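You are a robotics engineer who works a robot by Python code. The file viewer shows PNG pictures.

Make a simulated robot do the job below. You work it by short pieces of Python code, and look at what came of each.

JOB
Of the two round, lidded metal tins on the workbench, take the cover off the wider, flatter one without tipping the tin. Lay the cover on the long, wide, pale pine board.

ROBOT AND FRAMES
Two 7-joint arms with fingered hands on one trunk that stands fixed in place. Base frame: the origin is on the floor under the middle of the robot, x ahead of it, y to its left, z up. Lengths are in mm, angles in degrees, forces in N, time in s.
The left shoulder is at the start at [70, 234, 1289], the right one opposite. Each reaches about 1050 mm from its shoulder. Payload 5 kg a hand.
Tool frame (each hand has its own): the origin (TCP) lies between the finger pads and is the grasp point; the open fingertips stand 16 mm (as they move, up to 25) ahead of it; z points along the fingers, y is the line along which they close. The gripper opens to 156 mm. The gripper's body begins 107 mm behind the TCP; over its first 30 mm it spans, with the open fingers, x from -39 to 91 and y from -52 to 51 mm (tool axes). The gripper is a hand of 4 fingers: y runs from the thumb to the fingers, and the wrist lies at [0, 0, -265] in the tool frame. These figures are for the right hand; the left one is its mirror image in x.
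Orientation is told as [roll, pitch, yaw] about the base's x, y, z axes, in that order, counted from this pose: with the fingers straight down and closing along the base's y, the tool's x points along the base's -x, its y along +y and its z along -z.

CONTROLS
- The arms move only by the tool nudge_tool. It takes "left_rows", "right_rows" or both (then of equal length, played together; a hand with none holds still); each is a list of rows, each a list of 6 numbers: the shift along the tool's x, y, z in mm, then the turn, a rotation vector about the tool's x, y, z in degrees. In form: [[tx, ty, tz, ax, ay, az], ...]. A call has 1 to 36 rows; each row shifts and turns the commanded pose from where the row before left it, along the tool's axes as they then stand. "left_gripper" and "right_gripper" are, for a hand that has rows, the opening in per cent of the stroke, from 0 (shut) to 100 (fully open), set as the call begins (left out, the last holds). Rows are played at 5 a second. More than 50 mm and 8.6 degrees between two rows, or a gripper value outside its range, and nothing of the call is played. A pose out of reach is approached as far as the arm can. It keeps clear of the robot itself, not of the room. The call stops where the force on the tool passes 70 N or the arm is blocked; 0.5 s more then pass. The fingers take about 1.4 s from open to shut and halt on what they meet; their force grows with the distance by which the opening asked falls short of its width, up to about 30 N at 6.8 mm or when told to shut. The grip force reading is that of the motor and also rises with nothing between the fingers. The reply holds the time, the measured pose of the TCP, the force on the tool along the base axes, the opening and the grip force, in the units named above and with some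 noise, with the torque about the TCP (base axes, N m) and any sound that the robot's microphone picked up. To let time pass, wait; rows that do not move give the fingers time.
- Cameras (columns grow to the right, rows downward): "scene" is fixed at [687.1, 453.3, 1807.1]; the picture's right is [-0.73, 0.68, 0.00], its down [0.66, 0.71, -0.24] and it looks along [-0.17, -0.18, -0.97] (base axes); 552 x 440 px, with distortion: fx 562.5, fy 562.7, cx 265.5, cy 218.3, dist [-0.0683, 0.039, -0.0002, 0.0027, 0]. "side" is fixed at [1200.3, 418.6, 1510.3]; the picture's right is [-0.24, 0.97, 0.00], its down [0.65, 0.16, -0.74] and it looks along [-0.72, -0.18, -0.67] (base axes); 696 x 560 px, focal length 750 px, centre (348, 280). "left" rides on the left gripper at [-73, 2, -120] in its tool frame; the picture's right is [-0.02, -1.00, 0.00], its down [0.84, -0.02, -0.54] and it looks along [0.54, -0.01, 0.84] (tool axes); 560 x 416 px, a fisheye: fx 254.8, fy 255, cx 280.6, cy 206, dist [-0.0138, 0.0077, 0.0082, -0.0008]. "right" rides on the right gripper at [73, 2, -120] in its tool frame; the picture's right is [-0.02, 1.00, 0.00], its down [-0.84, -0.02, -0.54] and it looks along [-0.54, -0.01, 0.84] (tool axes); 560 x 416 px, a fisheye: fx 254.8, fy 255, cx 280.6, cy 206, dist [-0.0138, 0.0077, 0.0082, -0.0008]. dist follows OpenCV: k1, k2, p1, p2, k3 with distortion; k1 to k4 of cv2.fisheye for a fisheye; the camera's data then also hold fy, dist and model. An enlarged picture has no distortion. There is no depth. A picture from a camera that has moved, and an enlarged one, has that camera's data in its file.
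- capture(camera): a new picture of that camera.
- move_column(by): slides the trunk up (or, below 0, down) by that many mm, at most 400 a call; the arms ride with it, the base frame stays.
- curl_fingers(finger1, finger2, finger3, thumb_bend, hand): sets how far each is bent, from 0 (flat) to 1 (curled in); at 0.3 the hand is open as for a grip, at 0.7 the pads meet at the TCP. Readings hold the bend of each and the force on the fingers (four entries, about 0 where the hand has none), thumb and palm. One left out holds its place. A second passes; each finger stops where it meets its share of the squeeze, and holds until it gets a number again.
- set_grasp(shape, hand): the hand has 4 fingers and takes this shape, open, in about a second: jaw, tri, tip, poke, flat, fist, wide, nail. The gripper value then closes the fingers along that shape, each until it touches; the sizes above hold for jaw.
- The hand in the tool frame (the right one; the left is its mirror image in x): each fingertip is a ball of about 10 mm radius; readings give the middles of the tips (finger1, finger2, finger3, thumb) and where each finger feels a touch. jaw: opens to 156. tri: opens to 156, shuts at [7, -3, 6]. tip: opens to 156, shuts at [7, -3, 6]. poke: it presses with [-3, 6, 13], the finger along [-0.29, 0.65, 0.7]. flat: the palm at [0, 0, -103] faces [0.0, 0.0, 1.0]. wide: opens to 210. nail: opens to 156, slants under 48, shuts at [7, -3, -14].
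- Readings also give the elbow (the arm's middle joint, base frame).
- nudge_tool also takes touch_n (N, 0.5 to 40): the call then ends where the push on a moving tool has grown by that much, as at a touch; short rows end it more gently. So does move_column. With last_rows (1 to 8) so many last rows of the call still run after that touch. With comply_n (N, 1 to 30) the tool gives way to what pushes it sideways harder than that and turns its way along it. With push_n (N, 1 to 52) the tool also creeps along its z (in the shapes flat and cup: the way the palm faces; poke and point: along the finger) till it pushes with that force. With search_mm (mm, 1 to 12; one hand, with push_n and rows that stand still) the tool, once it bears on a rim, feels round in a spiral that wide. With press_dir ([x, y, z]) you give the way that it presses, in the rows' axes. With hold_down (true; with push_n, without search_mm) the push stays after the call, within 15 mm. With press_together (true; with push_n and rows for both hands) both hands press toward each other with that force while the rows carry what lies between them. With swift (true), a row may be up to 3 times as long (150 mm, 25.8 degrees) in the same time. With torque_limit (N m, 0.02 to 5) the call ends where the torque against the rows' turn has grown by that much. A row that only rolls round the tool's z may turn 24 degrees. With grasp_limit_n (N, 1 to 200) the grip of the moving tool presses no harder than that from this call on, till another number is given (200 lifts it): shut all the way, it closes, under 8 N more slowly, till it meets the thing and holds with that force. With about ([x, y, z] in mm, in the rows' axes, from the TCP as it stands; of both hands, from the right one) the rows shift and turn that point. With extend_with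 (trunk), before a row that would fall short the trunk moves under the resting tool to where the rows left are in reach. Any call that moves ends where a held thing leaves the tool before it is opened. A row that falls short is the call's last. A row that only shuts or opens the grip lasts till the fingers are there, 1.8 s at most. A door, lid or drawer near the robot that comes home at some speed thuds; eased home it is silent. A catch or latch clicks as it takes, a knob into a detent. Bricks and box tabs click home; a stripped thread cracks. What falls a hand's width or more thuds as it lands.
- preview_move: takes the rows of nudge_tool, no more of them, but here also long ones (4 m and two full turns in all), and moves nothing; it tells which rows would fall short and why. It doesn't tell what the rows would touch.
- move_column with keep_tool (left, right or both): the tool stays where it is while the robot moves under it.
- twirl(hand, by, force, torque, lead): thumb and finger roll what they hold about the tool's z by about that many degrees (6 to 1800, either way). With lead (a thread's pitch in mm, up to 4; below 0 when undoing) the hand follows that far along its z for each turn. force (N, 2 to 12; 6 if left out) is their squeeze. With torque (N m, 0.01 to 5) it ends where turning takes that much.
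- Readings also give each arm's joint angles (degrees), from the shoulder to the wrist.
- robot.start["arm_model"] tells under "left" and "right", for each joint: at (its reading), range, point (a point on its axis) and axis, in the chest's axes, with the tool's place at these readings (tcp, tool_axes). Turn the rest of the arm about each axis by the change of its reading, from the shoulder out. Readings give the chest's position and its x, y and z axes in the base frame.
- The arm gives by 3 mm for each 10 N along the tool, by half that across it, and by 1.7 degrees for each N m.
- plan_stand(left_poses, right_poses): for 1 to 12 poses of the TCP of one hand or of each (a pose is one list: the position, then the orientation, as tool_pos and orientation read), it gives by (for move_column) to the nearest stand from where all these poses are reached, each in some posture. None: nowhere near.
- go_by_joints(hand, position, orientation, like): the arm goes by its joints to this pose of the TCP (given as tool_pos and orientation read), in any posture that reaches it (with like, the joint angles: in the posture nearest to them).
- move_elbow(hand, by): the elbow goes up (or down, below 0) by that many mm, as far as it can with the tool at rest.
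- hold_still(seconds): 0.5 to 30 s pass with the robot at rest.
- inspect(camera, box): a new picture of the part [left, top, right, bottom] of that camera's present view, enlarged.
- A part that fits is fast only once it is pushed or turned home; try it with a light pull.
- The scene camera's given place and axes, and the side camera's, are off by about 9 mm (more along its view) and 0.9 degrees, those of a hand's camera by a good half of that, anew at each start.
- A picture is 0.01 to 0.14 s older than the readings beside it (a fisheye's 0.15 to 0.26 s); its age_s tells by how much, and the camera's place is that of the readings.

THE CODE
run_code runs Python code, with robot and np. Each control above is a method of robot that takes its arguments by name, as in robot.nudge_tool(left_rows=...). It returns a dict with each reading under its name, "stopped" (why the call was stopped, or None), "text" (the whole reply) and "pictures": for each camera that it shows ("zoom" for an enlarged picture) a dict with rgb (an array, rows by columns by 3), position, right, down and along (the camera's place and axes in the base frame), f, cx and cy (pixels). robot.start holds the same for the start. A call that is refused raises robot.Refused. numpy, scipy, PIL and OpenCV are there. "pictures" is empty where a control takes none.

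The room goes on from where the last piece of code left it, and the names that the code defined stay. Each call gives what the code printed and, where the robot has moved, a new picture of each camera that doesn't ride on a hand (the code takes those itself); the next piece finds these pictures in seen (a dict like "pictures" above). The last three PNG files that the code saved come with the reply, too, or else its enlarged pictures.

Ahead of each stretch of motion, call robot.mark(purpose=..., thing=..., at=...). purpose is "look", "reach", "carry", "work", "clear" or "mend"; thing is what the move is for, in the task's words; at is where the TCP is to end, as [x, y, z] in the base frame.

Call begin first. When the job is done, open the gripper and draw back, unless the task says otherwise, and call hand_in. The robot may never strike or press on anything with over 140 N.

Request:
begin()

```text
The code runs in /workdir/runs/start0.
time_s: 0.0
left_tool_pos: [429.3, 532.8, 1132.1]
left_orientation: [0.1, -0.1, 0.0]
left_wrist_force: [0.4, 0.0, 0.6]
left_moment: [-0.03, 0.01, 0.04]
left_grip_width: 155.9
left_grasp_force: 0.1
left_shape: jaw
left_bend: [0.3, 0.3, 0.3, 0.3]
left_finger forces: [0.0, 0.0, 0.0, 0.0, 0.0, 0.1]
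left_fingertips: [[-21.5, 88.5, 5.9], [21.7, 88.2, 6.5], [21.4, -87.3, 6.3], [-22.0, -87.5, 5.9]]
left_joint angles: [-34.1, 74.2, 58.1, 105.1, -97.6, 115.2, -88.3]
left_elbow: [45.2, 578.4, 1223.5]
right_tool_pos: [632.2, 0.6, 1124.2]
right_orientation: [0.1, 0.1, 0.0]
right_wrist_force: [0.7, 0.5, 0.3]
right_moment: [-0.02, 0.02, 0.02]
right_grip_width: 156.1
right_grasp_force: 0.1
right_shape: jaw
right_bend: [0.3, 0.3, 0.3, 0.3]
right_finger forces: [0.0, 0.0, 0.0, 0.0, 0.0, 0.0]
right_fingertips: [[22.3, 87.0, 6.5], [-22.2, 87.0, 5.8], [-22.3, -86.8, 5.5], [21.5, -86.7, 5.3]]
right_joint angles: [102.2, 24.9, -94.3, 76.3, -79.5, 93.5, 141.3]
right_elbow: [394.3, -351.6, 1355.4]
trunk travel left (down, up): [-675.0, 265.0]
chest position: [0.5, 0.8, 1289.7]
chest axes: [[1.0, 0.0004, -0.0001], [-0.0004, 1.0, -0.0002], [0.0001, 0.0002, 1.0]]
at 0 s; pictures: scene, side
```

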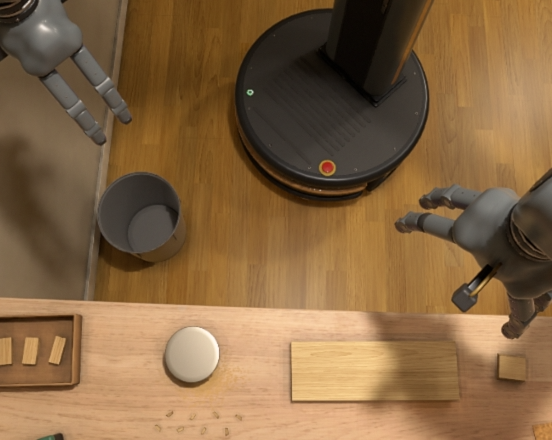

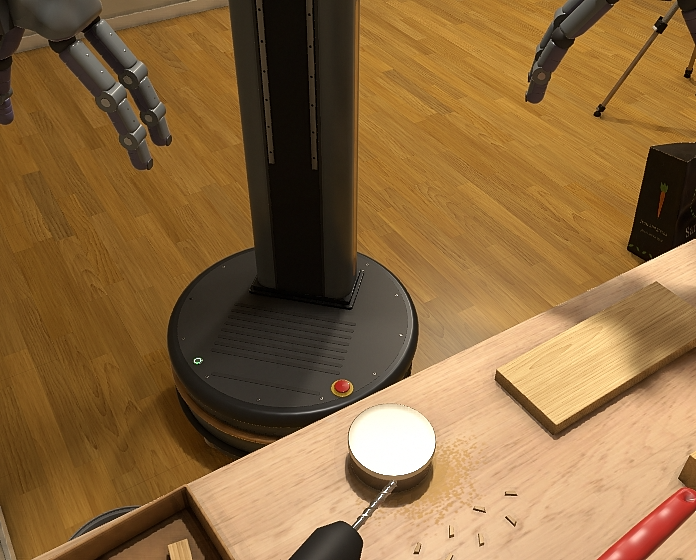

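```python
from PIL import Image
import cv2
print(robot.start.keys())
P={}
for c in ['left','right','scene','side']:
    r=robot.capture(camera=c)
    P[c]=r['pictures'][c]
    print(c,{k:v for k,v in P[c].items() if k!='rgb'})
for c in ['left','right']:
    Image.fromarray(P[c]['rgb']).resize((1120,832),Image.LANCZOS).save(c+'.png')
print(robot.start['arm_model'])
```

```text
dict_keys(['stopped', 'text', 'time_s', 'left_tool_pos', 'left_orientation', 'left_wrist_force', 'left_moment', 'left_grip_width', 'left_grasp_force', 'left_shape', 'left_bend', 'left_finger forces', 'left_fingertips', 'left_joint angles', 'left_elbow', 'right_tool_pos', 'right_orientation', 'right_wrist_force', 'right_moment', 'right_grip_width', 'right_grasp_force', 'right_shape', 'right_bend', 'right_finger forces', 'right_fingertips', 'right_joint angles', 'right_elbow', 'trunk travel left (down, up)', 'chest position', 'chest axes', 'pictures', 'arm_model'])
left {'position': array([ 502.7,  535.1, 1252.5]), 'right': array([ 2.410e-02, -9.997e-01,  3.000e-04]), 'down': array([-0.8389, -0.02  ,  0.5439]), 'along': array([-0.5437, -0.0134, -0.8392]), 'f': 254.8, 'cx': 280.6, 'cy': 206.0, 'fy': 255.0, 'dist': array([-0.0138,  0.0077,  0.0082, -0.0008]), 'model': 'fisheye', 'age_s': 0.21}
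right {'position': array([ 559. ,    2.8, 1244. ]), 'right': array([ 2.330e-02,  9.997e-01, -4.000e-04]), 'down': array([ 0.838 , -0.0193,  0.5453]), 'along': array([ 0.5451, -0.013 , -0.8383]), 'f': 254.8, 'cx': 280.6, 'cy': 206.0, 'fy': 255.0, 'dist': array([-0.0138,  0.0077,  0.0082, -0.0008]), 'model': 'fisheye', 'age_s': 0.184}
scene {'position': array([ 687.1,  453.3, 1807.1]), 'right': array([-0.7295,  0.684 ,  0.    ]), 'down': array([ 0.6638,  0.708 , -0.2412]), 'along': array([-0.165 , -0.176 , -0.9705]), 'f': 562.5, 'cx': 265.5, 'cy': 218.3, 'fy': 562.7, 'dist': array([-0.0683,  0.039 , -0.0002,  0.0027,  0.    ]), 'model': 'radial', 'age_s': 0.111}
side {'position': array([1200.3,  418.6, 1510.3]), 'right': array([-0.2373,  0.9714,  0.    ]), 'down': array([ 0.649 ,  0.1585, -0.7441]), 'along': array([-0.7229, -0.1766, -0.6681]), 'f': 750.3, 'cx': 348.0, 'cy': 280.0, 'age_s': 0.131}
{'left': {'at': [-34.11, 74.16, 58.07, 105.12, -97.56, 115.16, -88.26], 'range': [[-66.0, 170.0], [-23.0, 147.0], [-147.0, 147.0], [2.0, 144.0], [-164.0, 164.0], [-115.0, 115.0], [-172.0, 172.0]], 'point': [[69.8, 156.7, 0.1], [69.8, 233.3, 0.1], [53.7, 334.8, -23.7], [45.5, 579.0, -66.7], [170.6, 607.8, -13.1], [428.5, 532.1, 109.1], [428.5, 532.1, 54.1]], 'axis': [[0.0, -1.0, -0.0002], [0.828, 0.0001, -0.5607], [0.153, -0.9621, 0.2258], [0.4174, -0.1442, -0.8972], [-0.9046, 0.0275, -0.4253], [0.0303, 0.9995, 0.0002], [-0.0002, -0.0002, 1.0]], 'slides': [False, False, False, False, False, False, False], 'tcp': [428.6, 532.1, -155.5], 'tool_axes': [[-1.0, -0.0001, -0.0002], [-0.0001, 1.0, 0.0002], [0.0002, 0.0002, -1.0]]}, 'right': {'at': [102.22, 24.85, -94.32, 76.25, -79.45, 93.45, 141.34], 'range': [[-66.0, 170.0], [-23.0, 147.0], [-147.0, 147.0], [2.0, 144.0], [-164.0, 164.0],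 [-115.0, 115.0], [-172.0, 172.0]], 'point': [[69.8, -157.2, 0.1], [69.8, -233.8, 0.0], [163.3, -278.2, 20.3], [395.4, -351.8, 68.1], [504.8, -267.0, 82.3], [631.2, -0.7, 99.7], [631.2, -0.7, 44.7]], 'axis': [[0.0, -1.0, -0.0002], [0.2118, 0.0002, -0.9773], [0.8868, -0.4203, 0.1921], [-0.1803, 0.0681, 0.9812], [0.6241, 0.779, 0.0606], [-0.7804, 0.6253, -0.0003], [0.0004, 0.0001, -1.0]], 'slides': [False, False, False, False, False, False, False], 'tcp': [631.3, -0.7, -165.0], 'tool_axes': [[-1.0, 0.0007, -0.0004], [0.0007, 1.0, 0.0001], [0.0004, 0.0001, -1.0]]}}
at 0 s; pictures: left.png, right.png
```

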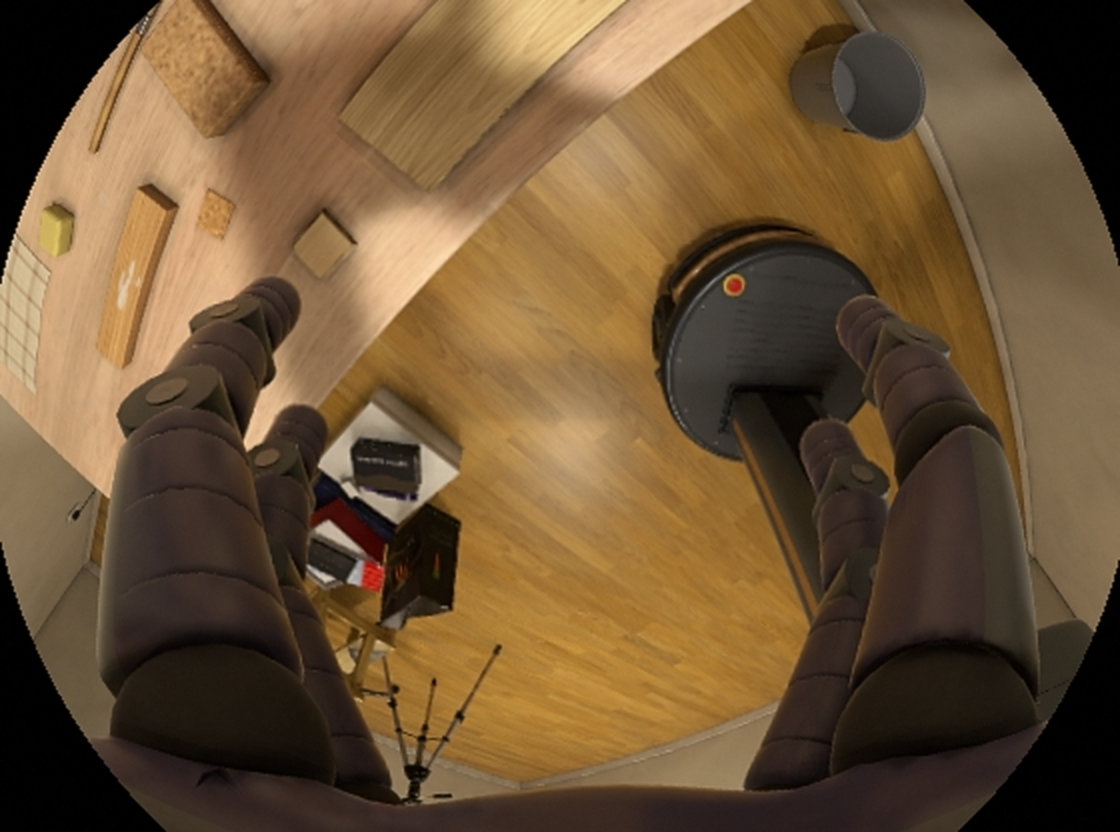

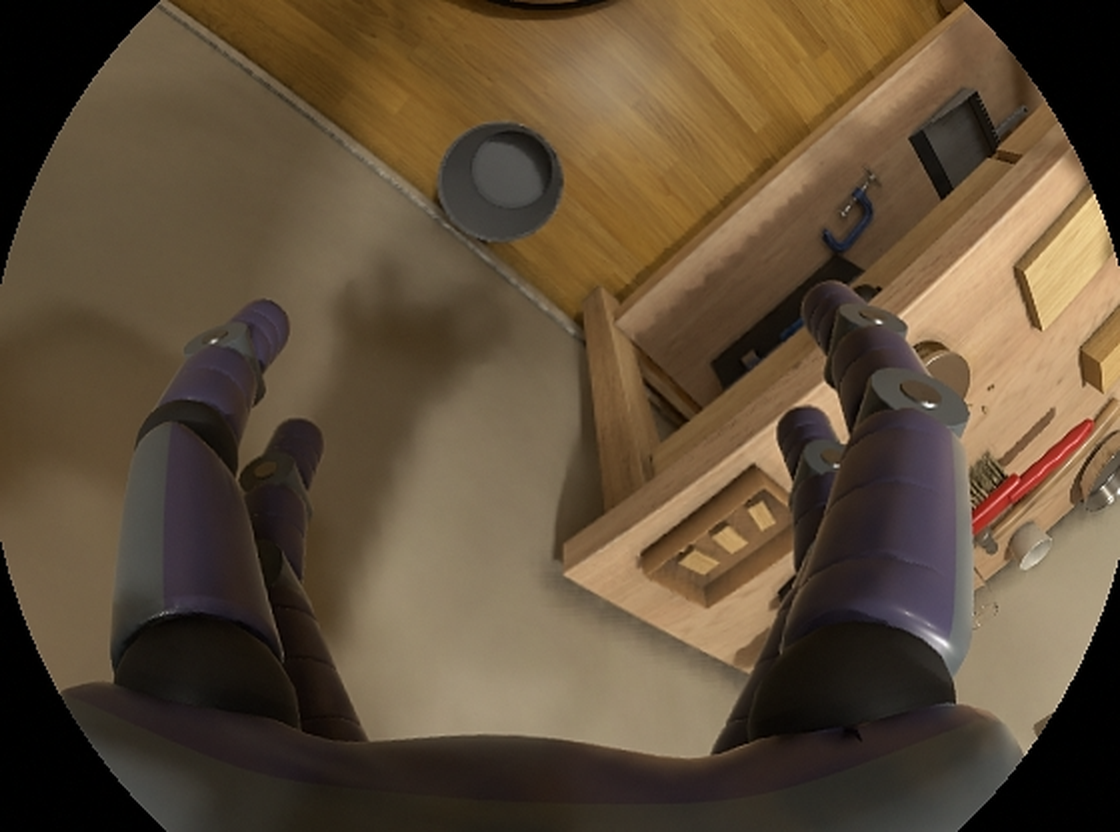

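```python
Z={}
def zoom(cam,box,name):
    r=robot.inspect(camera=cam,box=box)
    p=r['pictures']['zoom']; Z[name]=p
    Image.fromarray(p['rgb']).save(name+'.png')
    print(name,p['rgb'].shape,{k:v for k,v in p.items() if k!='rgb'})
    return p
zoom('right',[440,150,560,320],'r1')
zoom('side',[330,385,460,515],'s1')
zoom('scene',[147,310,237,400],'c1')
```

```text
r1 (560, 560, 3) {'position': array([ 559. ,    2.8, 1244. ]), 'right': array([ 2.330e-02,  9.997e-01, -4.000e-04]), 'down': array([ 0.838 , -0.0193,  0.5453]), 'along': array([ 0.5451, -0.013 , -0.8383]), 'f': 220.5, 'cx': 86.9, 'cy': 86.9, 'age_s': 0.184}
s1 (560, 696, 3) {'position': array([1200.3,  418.6, 1510.3]), 'right': array([-0.2373,  0.9714,  0.    ]), 'down': array([ 0.649 ,  0.1585, -0.7441]), 'along': array([-0.7229, -0.1766, -0.6681]), 'f': 3231.9, 'cx': 145.5, 'cy': -452.3, 'age_s': 0.131}
c1 (443, 552, 3) {'position': array([ 687.1,  453.3, 1807.1]), 'right': array([-0.7295,  0.684 ,  0.    ]), 'down': array([ 0.6638,  0.708 , -0.2412]), 'along': array([-0.165 , -0.176 , -0.9705]), 'f': 2714.1, 'cx': 634.4, 'cy': -443.4, 'age_s': 0.111}
at 0 s; pictures: r1.png, s1.png, c1.png
```

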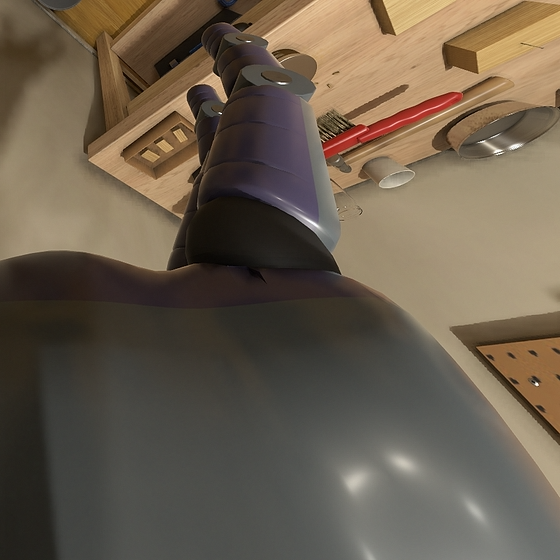

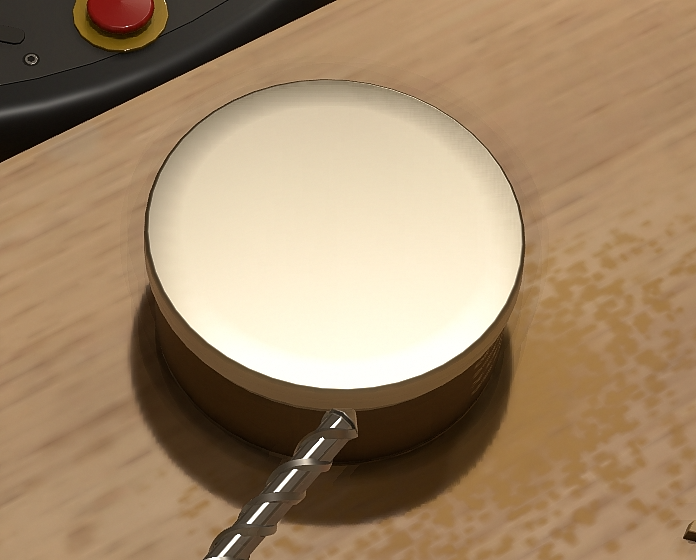

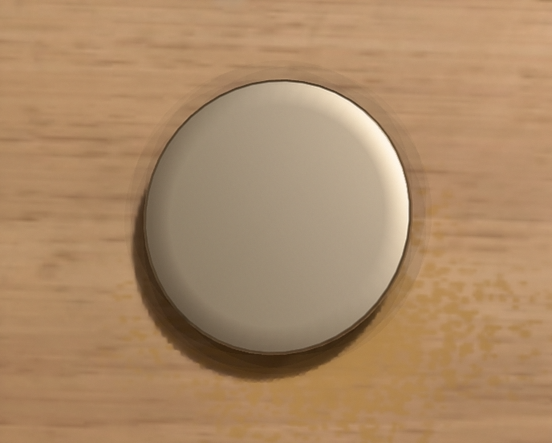

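```python
def ray(p,u,v):
    f=p['f']; fy=p.get('fy',f)
    if p.get('model')=='fisheye':
        K=np.array([[f,0,p['cx']],[0,fy,p['cy']],[0,0,1]])
        x,y=cv2.fisheye.undistortPoints(np.array([[[u,v]]],float),K,np.array(p['dist'],float))[0,0]
    elif p.get('model')=='radial':
        K=np.array([[f,0,p['cx']],[0,fy,p['cy']],[0,0,1]])
        x,y=cv2.undistortPoints(np.array([[[u,v]]],float),K,np.array(p['dist'],float))[0,0]
    else:
        x,y=(u-p['cx'])/f,(v-p['cy'])/fy
    d=x*np.array(p['right'])+y*np.array(p['down'])+np.array(p['along'])
    return np.array(p['position'],float),d/np.linalg.norm(d)
def onz(p,u,v,z):
    o,d=ray(p,u,v); return o+d*(z-o[2])/d[2]
def tri(*rs):
    A=np.zeros((3,3));b=np.zeros(3)
    for o,d in rs:
        M=np.eye(3)-np.outer(d,d);A+=M;b+=M@o
    x=np.linalg.solve(A,b)
    return x,[round(float(np.linalg.norm(np.cross(x-o,d))),1) for o,d in rs]
def proj(p,X):
    X=np.atleast_2d(X)-np.array(p['position'])
    c=np.stack([X@np.array(p['right']),X@np.array(p['down']),X@np.array(p['along'])],1)
    f=p['f']; fy=p.get('fy',f)
    K=np.array([[f,0,p['cx']],[0,fy,p['cy']],[0,0,1]])
    if p.get('model')=='fisheye':
        return cv2.fisheye.projectPoints(c.reshape(-1,1,3),np.zeros(3),np.zeros(3),K,np.array(p['dist'],float))[0].reshape(-1,2)
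    if p.get('model')=='radial':
        return cv2.projectPoints(c.reshape(-1,1,3),np.zeros(3),np.zeros(3),K,np.array(p['dist'],float))[0].reshape(-1,2)
    return np.stack([c[:,0]/c[:,2]*f+p['cx'],c[:,1]/c[:,2]*fy+p['cy']],1)
np.set_printoptions(precision=1,suppress=True)
print('tin',tri(ray(Z['s1'],335,234),ray(Z['c1'],277,216)))
sc,sd=P['scene'],P['side']
print('board c1',tri(ray(sc,291,342),ray(sd,496,371)))
print('board c2',tri(ray(sc,292,401),ray(sd,556,425)))
print('board c3',tri(ray(sc,457,341),ray(sd,657,282)))
print('tray',tri(ray(sc,81,315),ray(sd,187,486)))
print('estop',tri(ray(sc,327,168),ray(sd,342,386)))
Image.fromarray(sc['rgb']).resize((1380,1100),Image.LANCZOS).save('scene.png')
Image.fromarray(sd['rgb']).resize((1392,1120),Image.LANCZOS).save('side.png')
```

```text
tin (array([767.5, 364. , 912.9]), [7.5, 7.5])
board c1 (array([640.8, 454.8, 895.9]), [8.5, 8.5])
board c2 (array([701.6, 520.3, 899.7]), [8.9, 8.9])
board c3 (array([446.2, 634.6, 893.9]), [9.7, 9.7])
tray (array([860. , 194.1, 908.7]), [10.4, 10.4])
estop (array([196.9, 174.1, 276.6]), [13.7, 13.7])
at 0 s; pictures: scene.png, side.png
```

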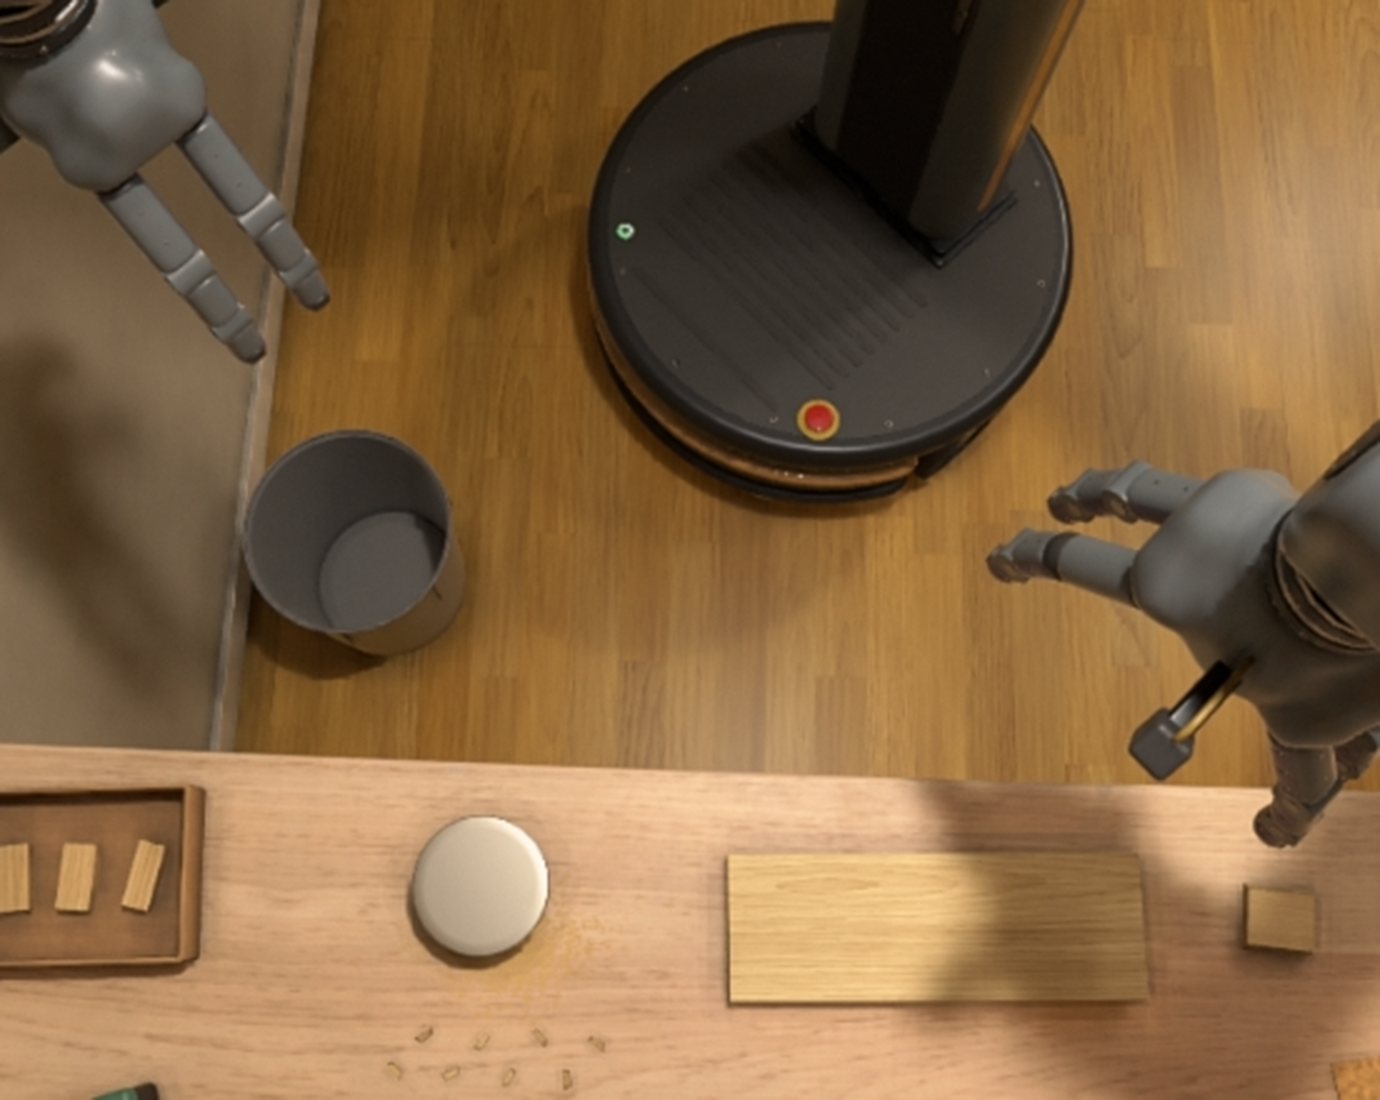

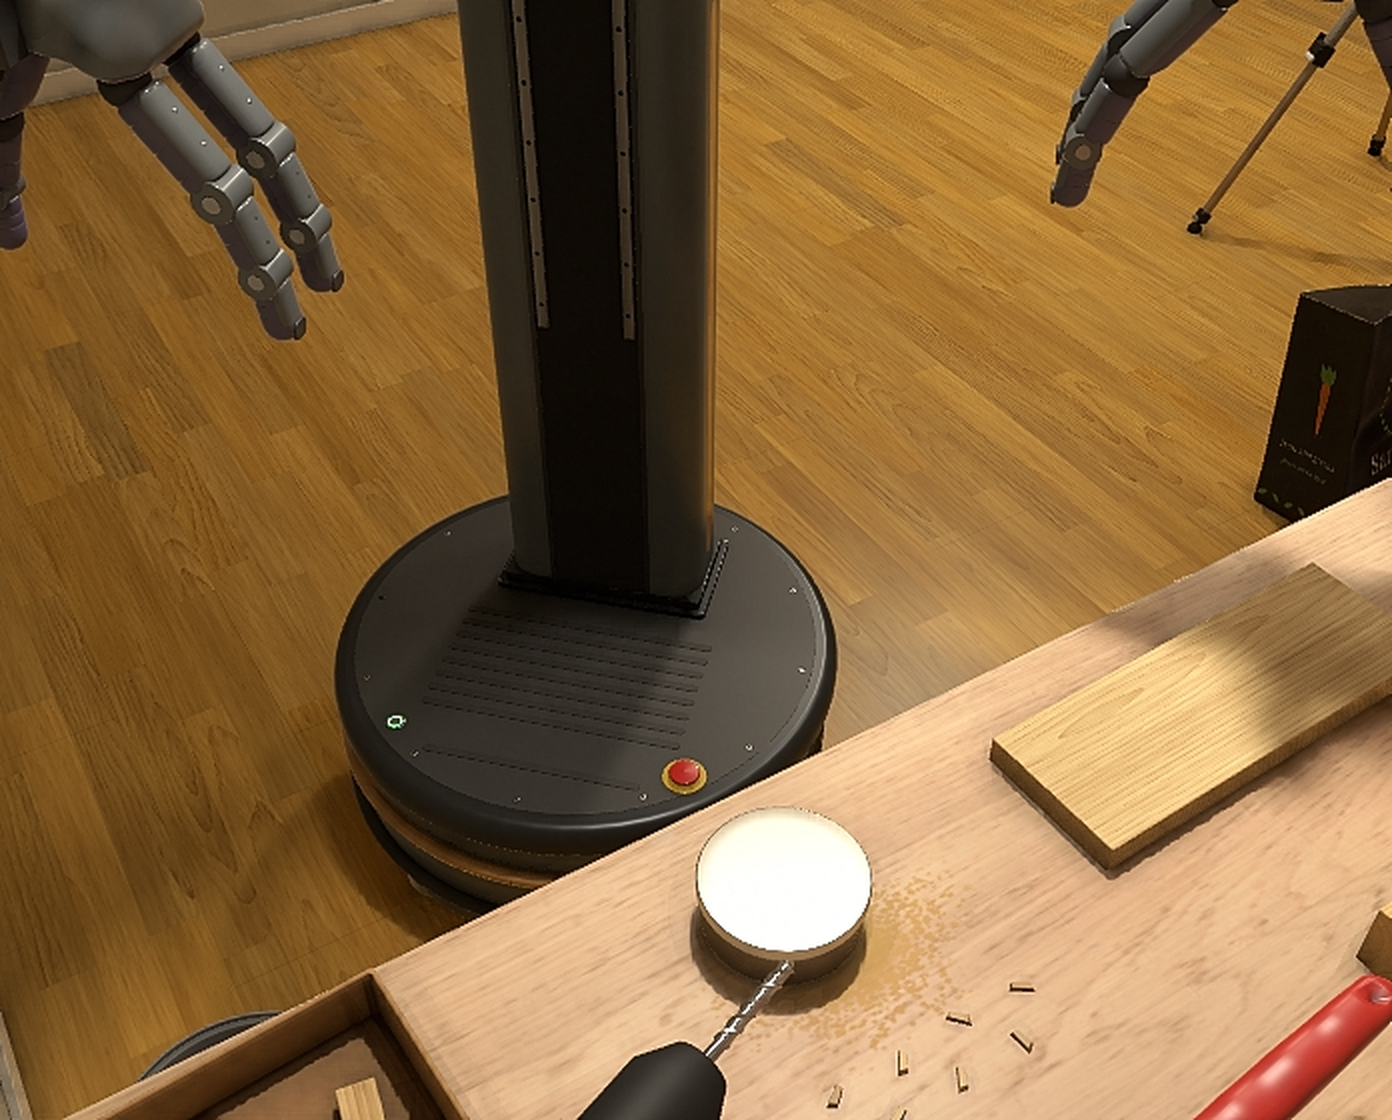

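```python
zoom('scene',[70,85,150,155],'cR')
zoom('scene',[385,170,465,250],'cL')
zoom('side',[100,100,200,190],'sR')
```

```text
cR (443, 552, 3) {'position': array([ 687.1,  453.3, 1807.1]), 'right': array([-0.7,  0.7,  0. ]), 'down': array([ 0.7,  0.7, -0.2]), 'along': array([-0.2, -0.2, -1. ]), 'f': 3489.1, 'cx': 1251.1, 'cy': 837.0, 'age_s': 0.111}
cL (443, 552, 3) {'position': array([ 687.1,  453.3, 1807.1]), 'right': array([-0.7,  0.7,  0. ]), 'down': array([ 0.7,  0.7, -0.2]), 'along': array([-0.2, -0.2, -1. ]), 'f': 3093.6, 'cx': -605.0, 'cy': 267.3, 'age_s': 0.111}
sR (560, 696, 3) {'position': array([1200.3,  418.6, 1510.3]), 'right': array([-0.2,  1. ,  0. ]), 'down': array([ 0.6,  0.2, -0.7]), 'along': array([-0.7, -0.2, -0.7]), 'f': 4668.3, 'cx': 1580.0, 'cy': 1120.0, 'age_s': 0.131}
at 0 s; pictures: cR.png, cL.png, sR.png
```

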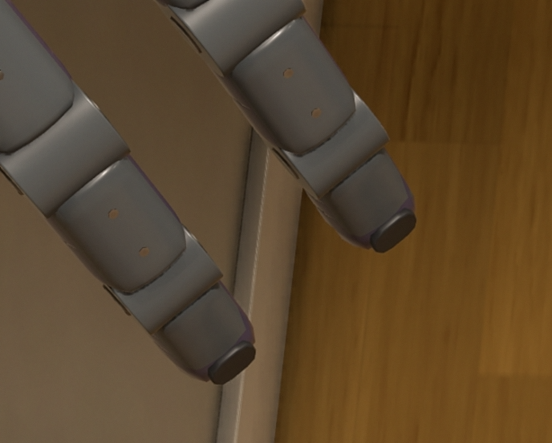

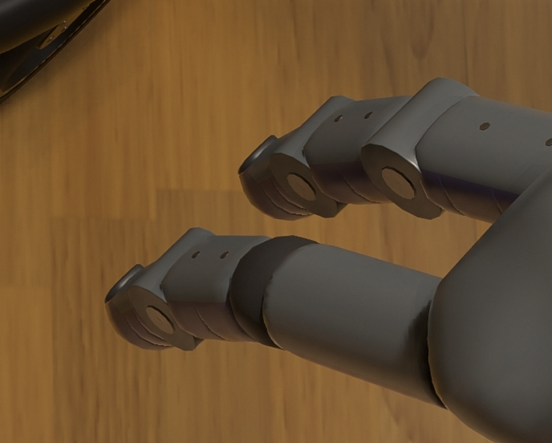

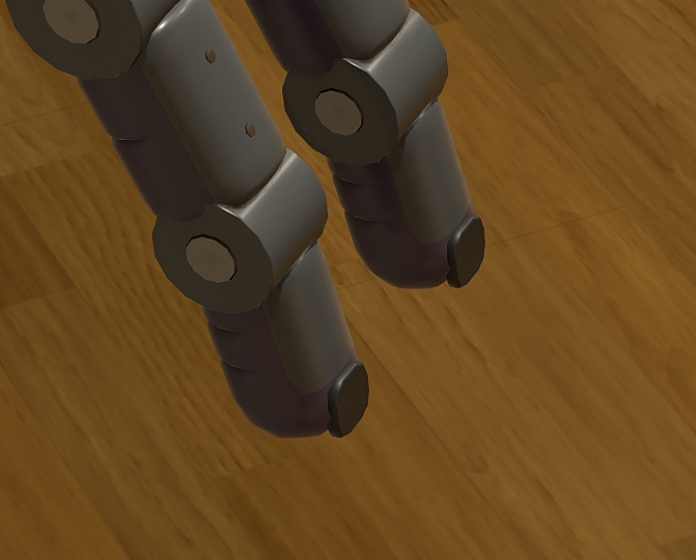

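```python
zoom('scene',[485,285,552,350],'cL2')
zoom('side',[495,30,595,120],'sL')
zoom('side',[0,60,100,150],'sR2')
```

```text
cL2 (443, 552, 3) {'position': array([ 687.1,  453.3, 1807.1]), 'right': array([-0.7,  0.7,  0. ]), 'down': array([ 0.7,  0.7, -0.2]), 'along': array([-0.2, -0.2, -1. ]), 'f': 3744.1, 'cx': -1401.4, 'cy': -447.6, 'age_s': 0.111}
sL (560, 696, 3) {'position': array([1200.3,  418.6, 1510.3]), 'right': array([-0.2,  1. ,  0. ]), 'down': array([ 0.6,  0.2, -0.7]), 'along': array([-0.7, -0.2, -0.7]), 'f': 4668.3, 'cx': -877.8, 'cy': 1555.6, 'age_s': 0.131}
sR2 (560, 696, 3) {'position': array([1200.3,  418.6, 1510.3]), 'right': array([-0.2,  1. ,  0. ]), 'down': array([ 0.6,  0.2, -0.7]), 'along': array([-0.7, -0.2, -0.7]), 'f': 4668.3, 'cx': 2165.3, 'cy': 1368.9, 'age_s': 0.131}
at 0 s; pictures: cL2.png, sL.png, sR2.png
```

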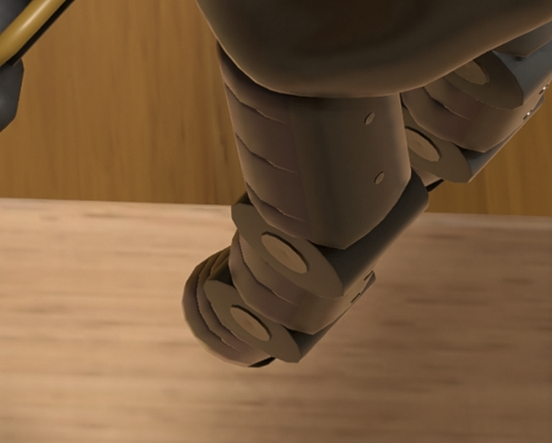

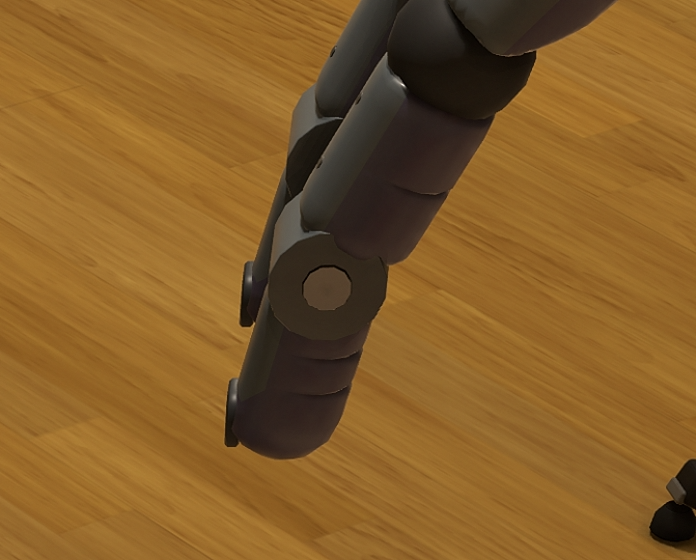

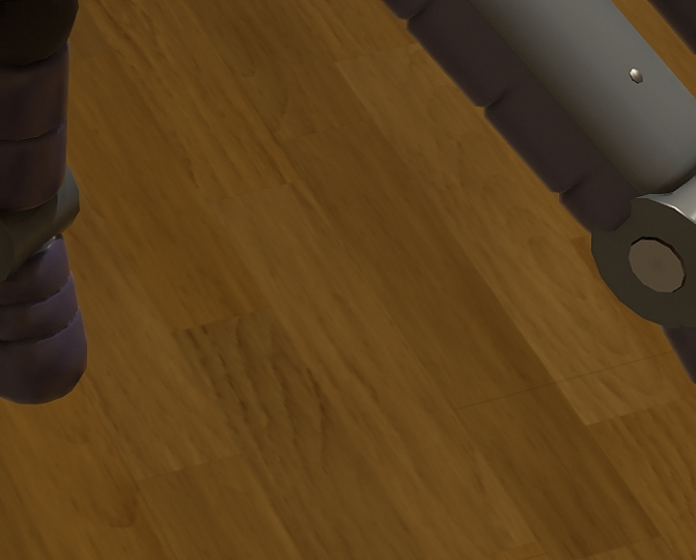

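```python
zoom('scene',[280,325,370,415],'cB1')
zoom('scene',[400,325,490,415],'cB2')
zoom('side',[480,330,620,450],'sB1')
```

```text
cB1 (443, 552, 3) {'position': array([ 687.1,  453.3, 1807.1]), 'right': array([-0.7,  0.7,  0. ]), 'down': array([ 0.7,  0.7, -0.2]), 'along': array([-0.2, -0.2, -1. ]), 'f': 2721.6, 'cx': -13.4, 'cy': -517.3, 'age_s': 0.111}
cB2 (443, 552, 3) {'position': array([ 687.1,  453.3, 1807.1]), 'right': array([-0.7,  0.7,  0. ]), 'down': array([ 0.7,  0.7, -0.2]), 'along': array([-0.2, -0.2, -1. ]), 'f': 2699.0, 'cx': -593.5, 'cy': -514.6, 'age_s': 0.111}
sB1 (560, 696, 3) {'position': array([1200.3,  418.6, 1510.3]), 'right': array([-0.2,  1. ,  0. ]), 'down': array([ 0.6,  0.2, -0.7]), 'along': array([-0.7, -0.2, -0.7]), 'f': 3501.2, 'cx': -594.7, 'cy': -233.3, 'age_s': 0.131}
at 0 s; pictures: cB1.png, cB2.png, sB1.png
```

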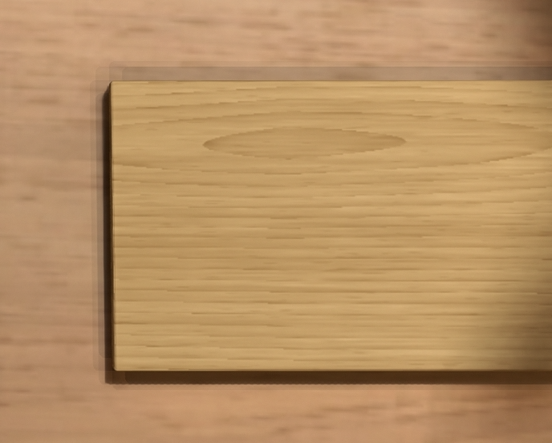

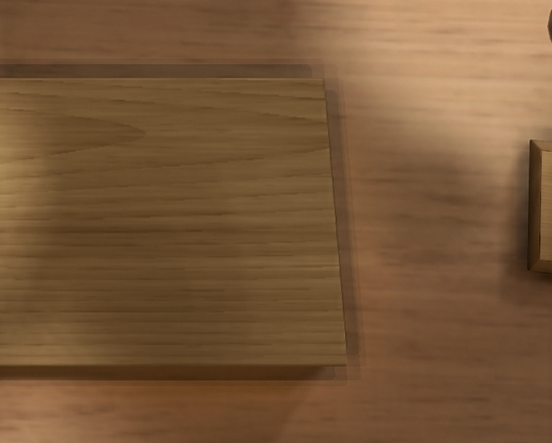

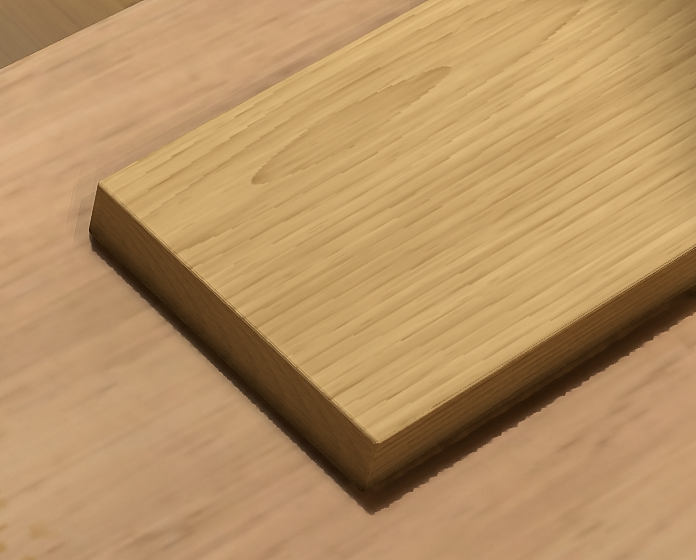

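```python
zoom('side',[596,260,696,350],'sB2')
zoom('left',[130,0,270,150],'lB')
zoom('right',[455,160,495,210],'rT')
```

```text
sB2 (560, 696, 3) {'position': array([1200.3,  418.6, 1510.3]), 'right': array([-0.2,  1. ,  0. ]), 'down': array([ 0.6,  0.2, -0.7]), 'along': array([-0.7, -0.2, -0.7]), 'f': 4668.3, 'cx': -1469.3, 'cy': 124.4, 'age_s': 0.131}
lB (560, 560, 3) {'position': array([ 502.7,  535.1, 1252.5]), 'right': array([ 0., -1.,  0.]), 'down': array([-0.8, -0. ,  0.5]), 'along': array([-0.5, -0. , -0.8]), 'f': 542.5, 'cx': 540.6, 'cy': 681.1, 'age_s': 0.21}
rT (560, 560, 3) {'position': array([ 559. ,    2.8, 1244. ]), 'right': array([ 0.,  1., -0.]), 'down': array([ 0.8, -0. ,  0.5]), 'along': array([ 0.5, -0. , -0.8]), 'f': 1740.9, 'cx': -1429.2, 'cy': 474.8, 'age_s': 0.184}
at 0 s; pictures: sB2.png, lB.png, rT.png
```

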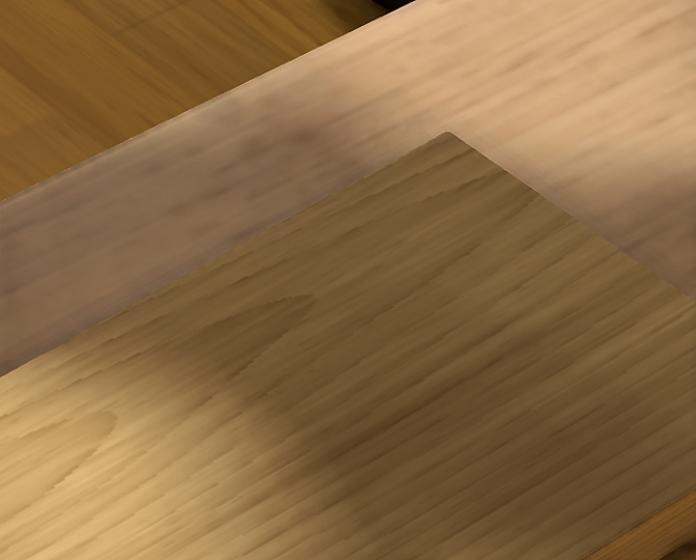

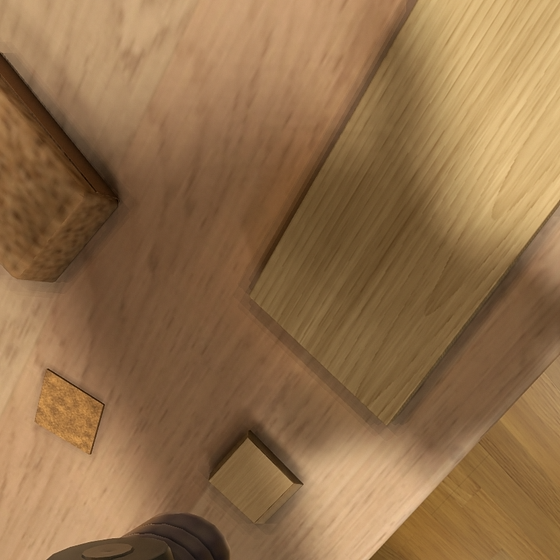

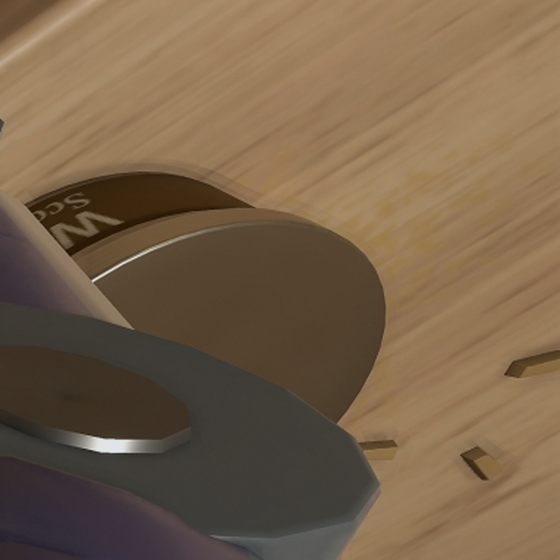

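```python
from scipy.optimize import least_squares
from scipy.spatial.transform import Rotation as Rot
np.set_printoptions(precision=2,suppress=True)
R0=np.diag([-1.,1,-1])
def Rtool(o): return Rot.from_euler('xyz',o,degrees=True).as_matrix()@R0
S=robot.start
def tips(S,h):
    R=Rtool(S[h+'_orientation']); return np.array(S[h+'_tool_pos'])+np.array(S[h+'_fingertips'])@R.T
tR=tips(S,'right'); tL=tips(S,'left'); print(tR,tL)
# observation: (camera, picture, u, v, point name or fixed xyz, sigma mm)
obs=[('scene',Z['cR'],211,338,tR[1],1.5),('scene',Z['cR'],372,205,tR[0],1.5),
('scene',Z['cL'],279,178,tL[2],1.5),('scene',Z['cL'],147,308,tL[3],1.5),('scene',Z['cL2'],238,311,tL[0],1.5),
('side',Z['sR'],292,372,tR[1],1.5),('side',Z['sR'],414,227,tR[0],1.5),('side',Z['sL'],288,400,tL[3],1.5),('side',Z['sR2'],30,347,tR[3],1.5),
('scene',Z['cB1'],111,81,'b1',.5),('scene',Z['cB1'],115,371,'b2',.5),('scene',Z['cB2'],324,78,'b3',.5),('scene',Z['cB2'],346,365,'b4',.5),
('side',Z['sB1'],99,182,'b1',.5),('side',Z['sB1'],379,445,'b2',.5),('side',Z['sB2'],449,130,'b3',.5),
('left',Z['lB'],388,425,'b3',1),('left',Z['lB'],250,296,'b4',1),
('right',P['right'],1016/2,267/2,'b1',2.5),('right',P['right'],1042/2,330/2,'b2',2.5),
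('scene',sc,327.2,167.5,'es',2),('side',sd,342,386.5,'es',2),('left',P['left'],734/2,285/2,'es',4),
('scene',sc,250,92,'led',2),('side',sd,198,360.5,'led',2),
]
# hand cameras against own fingertips
obs+=[('left',P['left'],270/2,307/2,tL[0],1.5),('left',P['left'],300/2,431/2,tL[1],1.5),('left',P['left'],826/2,446/2,tL[2],1.5),('left',P['left'],865/2,324/2,tL[3],1.5),
('right',P['right'],830/2,310/2,tR[0],1.5),('right',P['right'],803/2,433/2,tR[1],1.5),('right',P['right'],297/2,445/2,tR[2],1.5),('right',P['right'],261/2,327/2,tR[3],1.5)]
for c,p,u,v,X,s in obs:
    if not isinstance(X,str): print(c,(u,v),proj(p,X)[0])
cams=['scene','side','left','right']; sig={'scene':(6,.55),'side':(6,.55),'left':(3.3,.3),'right':(3.3,.3)}
names=['b1','b2','b3','b4','es','led']
X0={'b1':[640,455,896],'b2':[701,520,896],'b3':[446,634,896],'b4':[510,700,896],'es':[197,174,277],'led':[240,-100,277]}
def corr(p,e):
    q=dict(p); R=Rot.from_rotvec(np.radians(e[3:])).as_matrix()
    q['position']=np.array(p['position'])+e[:3]
    for k in ['right','down','along']: q[k]=R@np.array(p[k])
    return q
def res(x):
    E={c:x[6*i:6*i+6] for i,c in enumerate(cams)}; X={n:x[24+3*i:27+3*i] for i,n in enumerate(names)}
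    r=[]
    for c in cams: r+=list(E[c][:3]/sig[c][0])+list(E[c][3:]/sig[c][1])
    for c,p,u,v,n,s in obs:
        o,d=ray(corr(p,E[c]),u,v); Y=X[n] if isinstance(n,str) else n
        r+=list(np.cross(Y-o,d)/s)
    for n in ['b2','b3','b4']: r.append((X[n][2]-X['b1'][2])/.3)
    return np.array(r)
x0=np.concatenate([np.zeros(24)]+[X0[n] for n in names]).astype(float)
sol=least_squares(res,x0); x=sol.x
E={c:x[6*i:6*i+6] for i,c in enumerate(cams)}; XB={n:x[24+3*i:27+3*i] for i,n in enumerate(names)}
print(E,XB,sol.cost)
print(np.linalg.norm(res(x)[24:-3].reshape(-1,3),axis=1))
print('tin',tri(ray(corr(Z['s1'],E['side']),335,234),ray(corr(Z['c1'],E['scene']),277,216)))
```

```text
[[ 609.89   87.61 1117.89]
 [ 654.39   87.61 1118.51]
 [ 654.49  -86.19 1118.51]
 [ 610.69  -86.09 1118.79]] [[ 450.81  621.31 1126.39]
 [ 407.61  621.01 1125.72]
 [ 407.91  445.51 1125.61]
 [ 451.31  445.31 1126.09]]
scene (211, 338) [181.39 295.53]
scene (372, 205) [344.63 163.84]
scene (279, 178) [260.64 151.8 ]
scene (147, 308) [129.73 276.51]
scene (238, 311) [203.94 258.08]
side (292, 372) [326.28 367.5 ]
side (414, 227) [446.9  222.81]
side (288, 400) [320.61 402.58]
side (30, 347) [ 60.21 339.47]
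left (135.0, 153.5) [134.24 161.15]
left (150.0, 215.5) [150.63 219.41]
left (413.0, 223.0) [407.74 223.93]
left (432.5, 162.0) [426.6  166.62]
right (415.0, 155.0) [425.37 159.25]
right (401.5, 216.5) [409.72 220.65]
right (148.5, 222.5) [153.62 225.51]
right (130.5, 163.5) [134.91 167.31]
{'scene': array([-0.29,  0.1 , -1.88, -0.76,  0.17,  0.02]), 'side': array([ 1.34,  2.24,  0.45, -0.06,  0.01, -0.3 ]), 'left': array([-3.75,  2.41, -1.5 ,  0.15,  0.16,  0.25]), 'right': array([ 0.8 ,  4.24,  3.62,  0.39, -0.03,  0.  ])} {'b1': array([637.17, 451.13, 894.28]), 'b2': array([698.84, 517.14, 894.33]), 'b3': array([446.83, 629.42, 894.22]), 'b4': array([508.57, 694.83, 894.28]), 'es': array([183.32, 163.44, 259.85]), 'led': array([ 181.98, -169.37,  257.02])} 13.724019807720074
[0.95 0.69 1.28 0.89 0.94 0.61 0.47 0.26 0.17 0.41 0.23 0.71 0.03 0.71
 0.27 0.55 0.9  0.07 2.24 1.12 0.2  0.3  0.7  0.29 0.29 0.53 0.65 0.95
 0.24 0.24 0.14 0.33 0.47]
tin (array([764.61, 359.68, 908.84]), [0.1, 0.1])
at 0 s; pictures: none, as the robot has not moved
```

```python
s1=corr(Z['s1'],E['side']); c1=corr(Z['c1'],E['scene'])
rim_s=[(145,232),(325,79),(524,240),(338,389),(200,121),(470,133),(200,341),(470,341)]
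rim_c=[(145,215),(410,207),(283,80),(272,352),(182,122),(372,116),(180,310),(370,308)]
def f(x):
    r=[]
    for p,pts in ((s1,rim_s),(c1,rim_c)):
        for u,v in pts: r.append(np.linalg.norm(onz(p,u,v,x[2])[:2]-x[:2])-x[3])
    return r
so=least_squares(f,[765,360,909,42]); print(so.x,np.array(f(so.x)))
cx,cy,cz,cr=so.x
# board thickness
sB=corr(Z['sB1'],E['side'])
for (u,v),b in (((90,233),'b1'),((368,491),'b2')):
    o,d=ray(sB,u,v); t=((XB[b][:2]-o[:2])@d[:2])/(d[:2]@d[:2]); print('bench z',o+t*d)
def circ(c,r,z,n=200):
    a=np.linspace(0,2*np.pi,n); return np.stack([c[0]+r*np.cos(a),c[1]+r*np.sin(a),np.full(n,z)],1)
def draw(p,curves,name,k=2):
    im=cv2.resize(p['rgb'],None,fx=k,fy=k,interpolation=cv2.INTER_CUBIC).copy()
    im=(255*(im/255.)**.7).astype(np.uint8)
    for C,col in curves:
        for u,v in proj(p,C): cv2.circle(im,(int((u+.5)*k),int((v+.5)*k)),1,col,-1)
    Image.fromarray(im).save(name)
draw(s1,[(circ((cx,cy),cr,cz,90),(255,0,0)),(circ((cx,cy),cr,cz-8,90),(0,255,0)),(circ((cx,cy),cr-1.5,879,90),(0,200,255))],'o1.png')
rT=corr(Z['rT'],E['right'])
draw(rT,[(circ((cx,cy),cr,cz,90),(255,0,0)),(circ((cx,cy),cr,cz-8,90),(0,255,0)),(circ((cx,cy),cr-1.5,879,90),(0,200,255))],'o2.png')
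```

```text
[763.9  359.09 910.13  42.42] [-0.05 -0.08  0.51 -0.12 -0.28 -0.18  0.31 -0.82  0.01  0.25 -0.35  0.34
  0.39  0.23 -0.09 -0.08]
bench z [637.2  451.56 876.7 ]
bench z [698.93 517.59 878.35]
at 0 s; pictures: o1.png, o2.png
```

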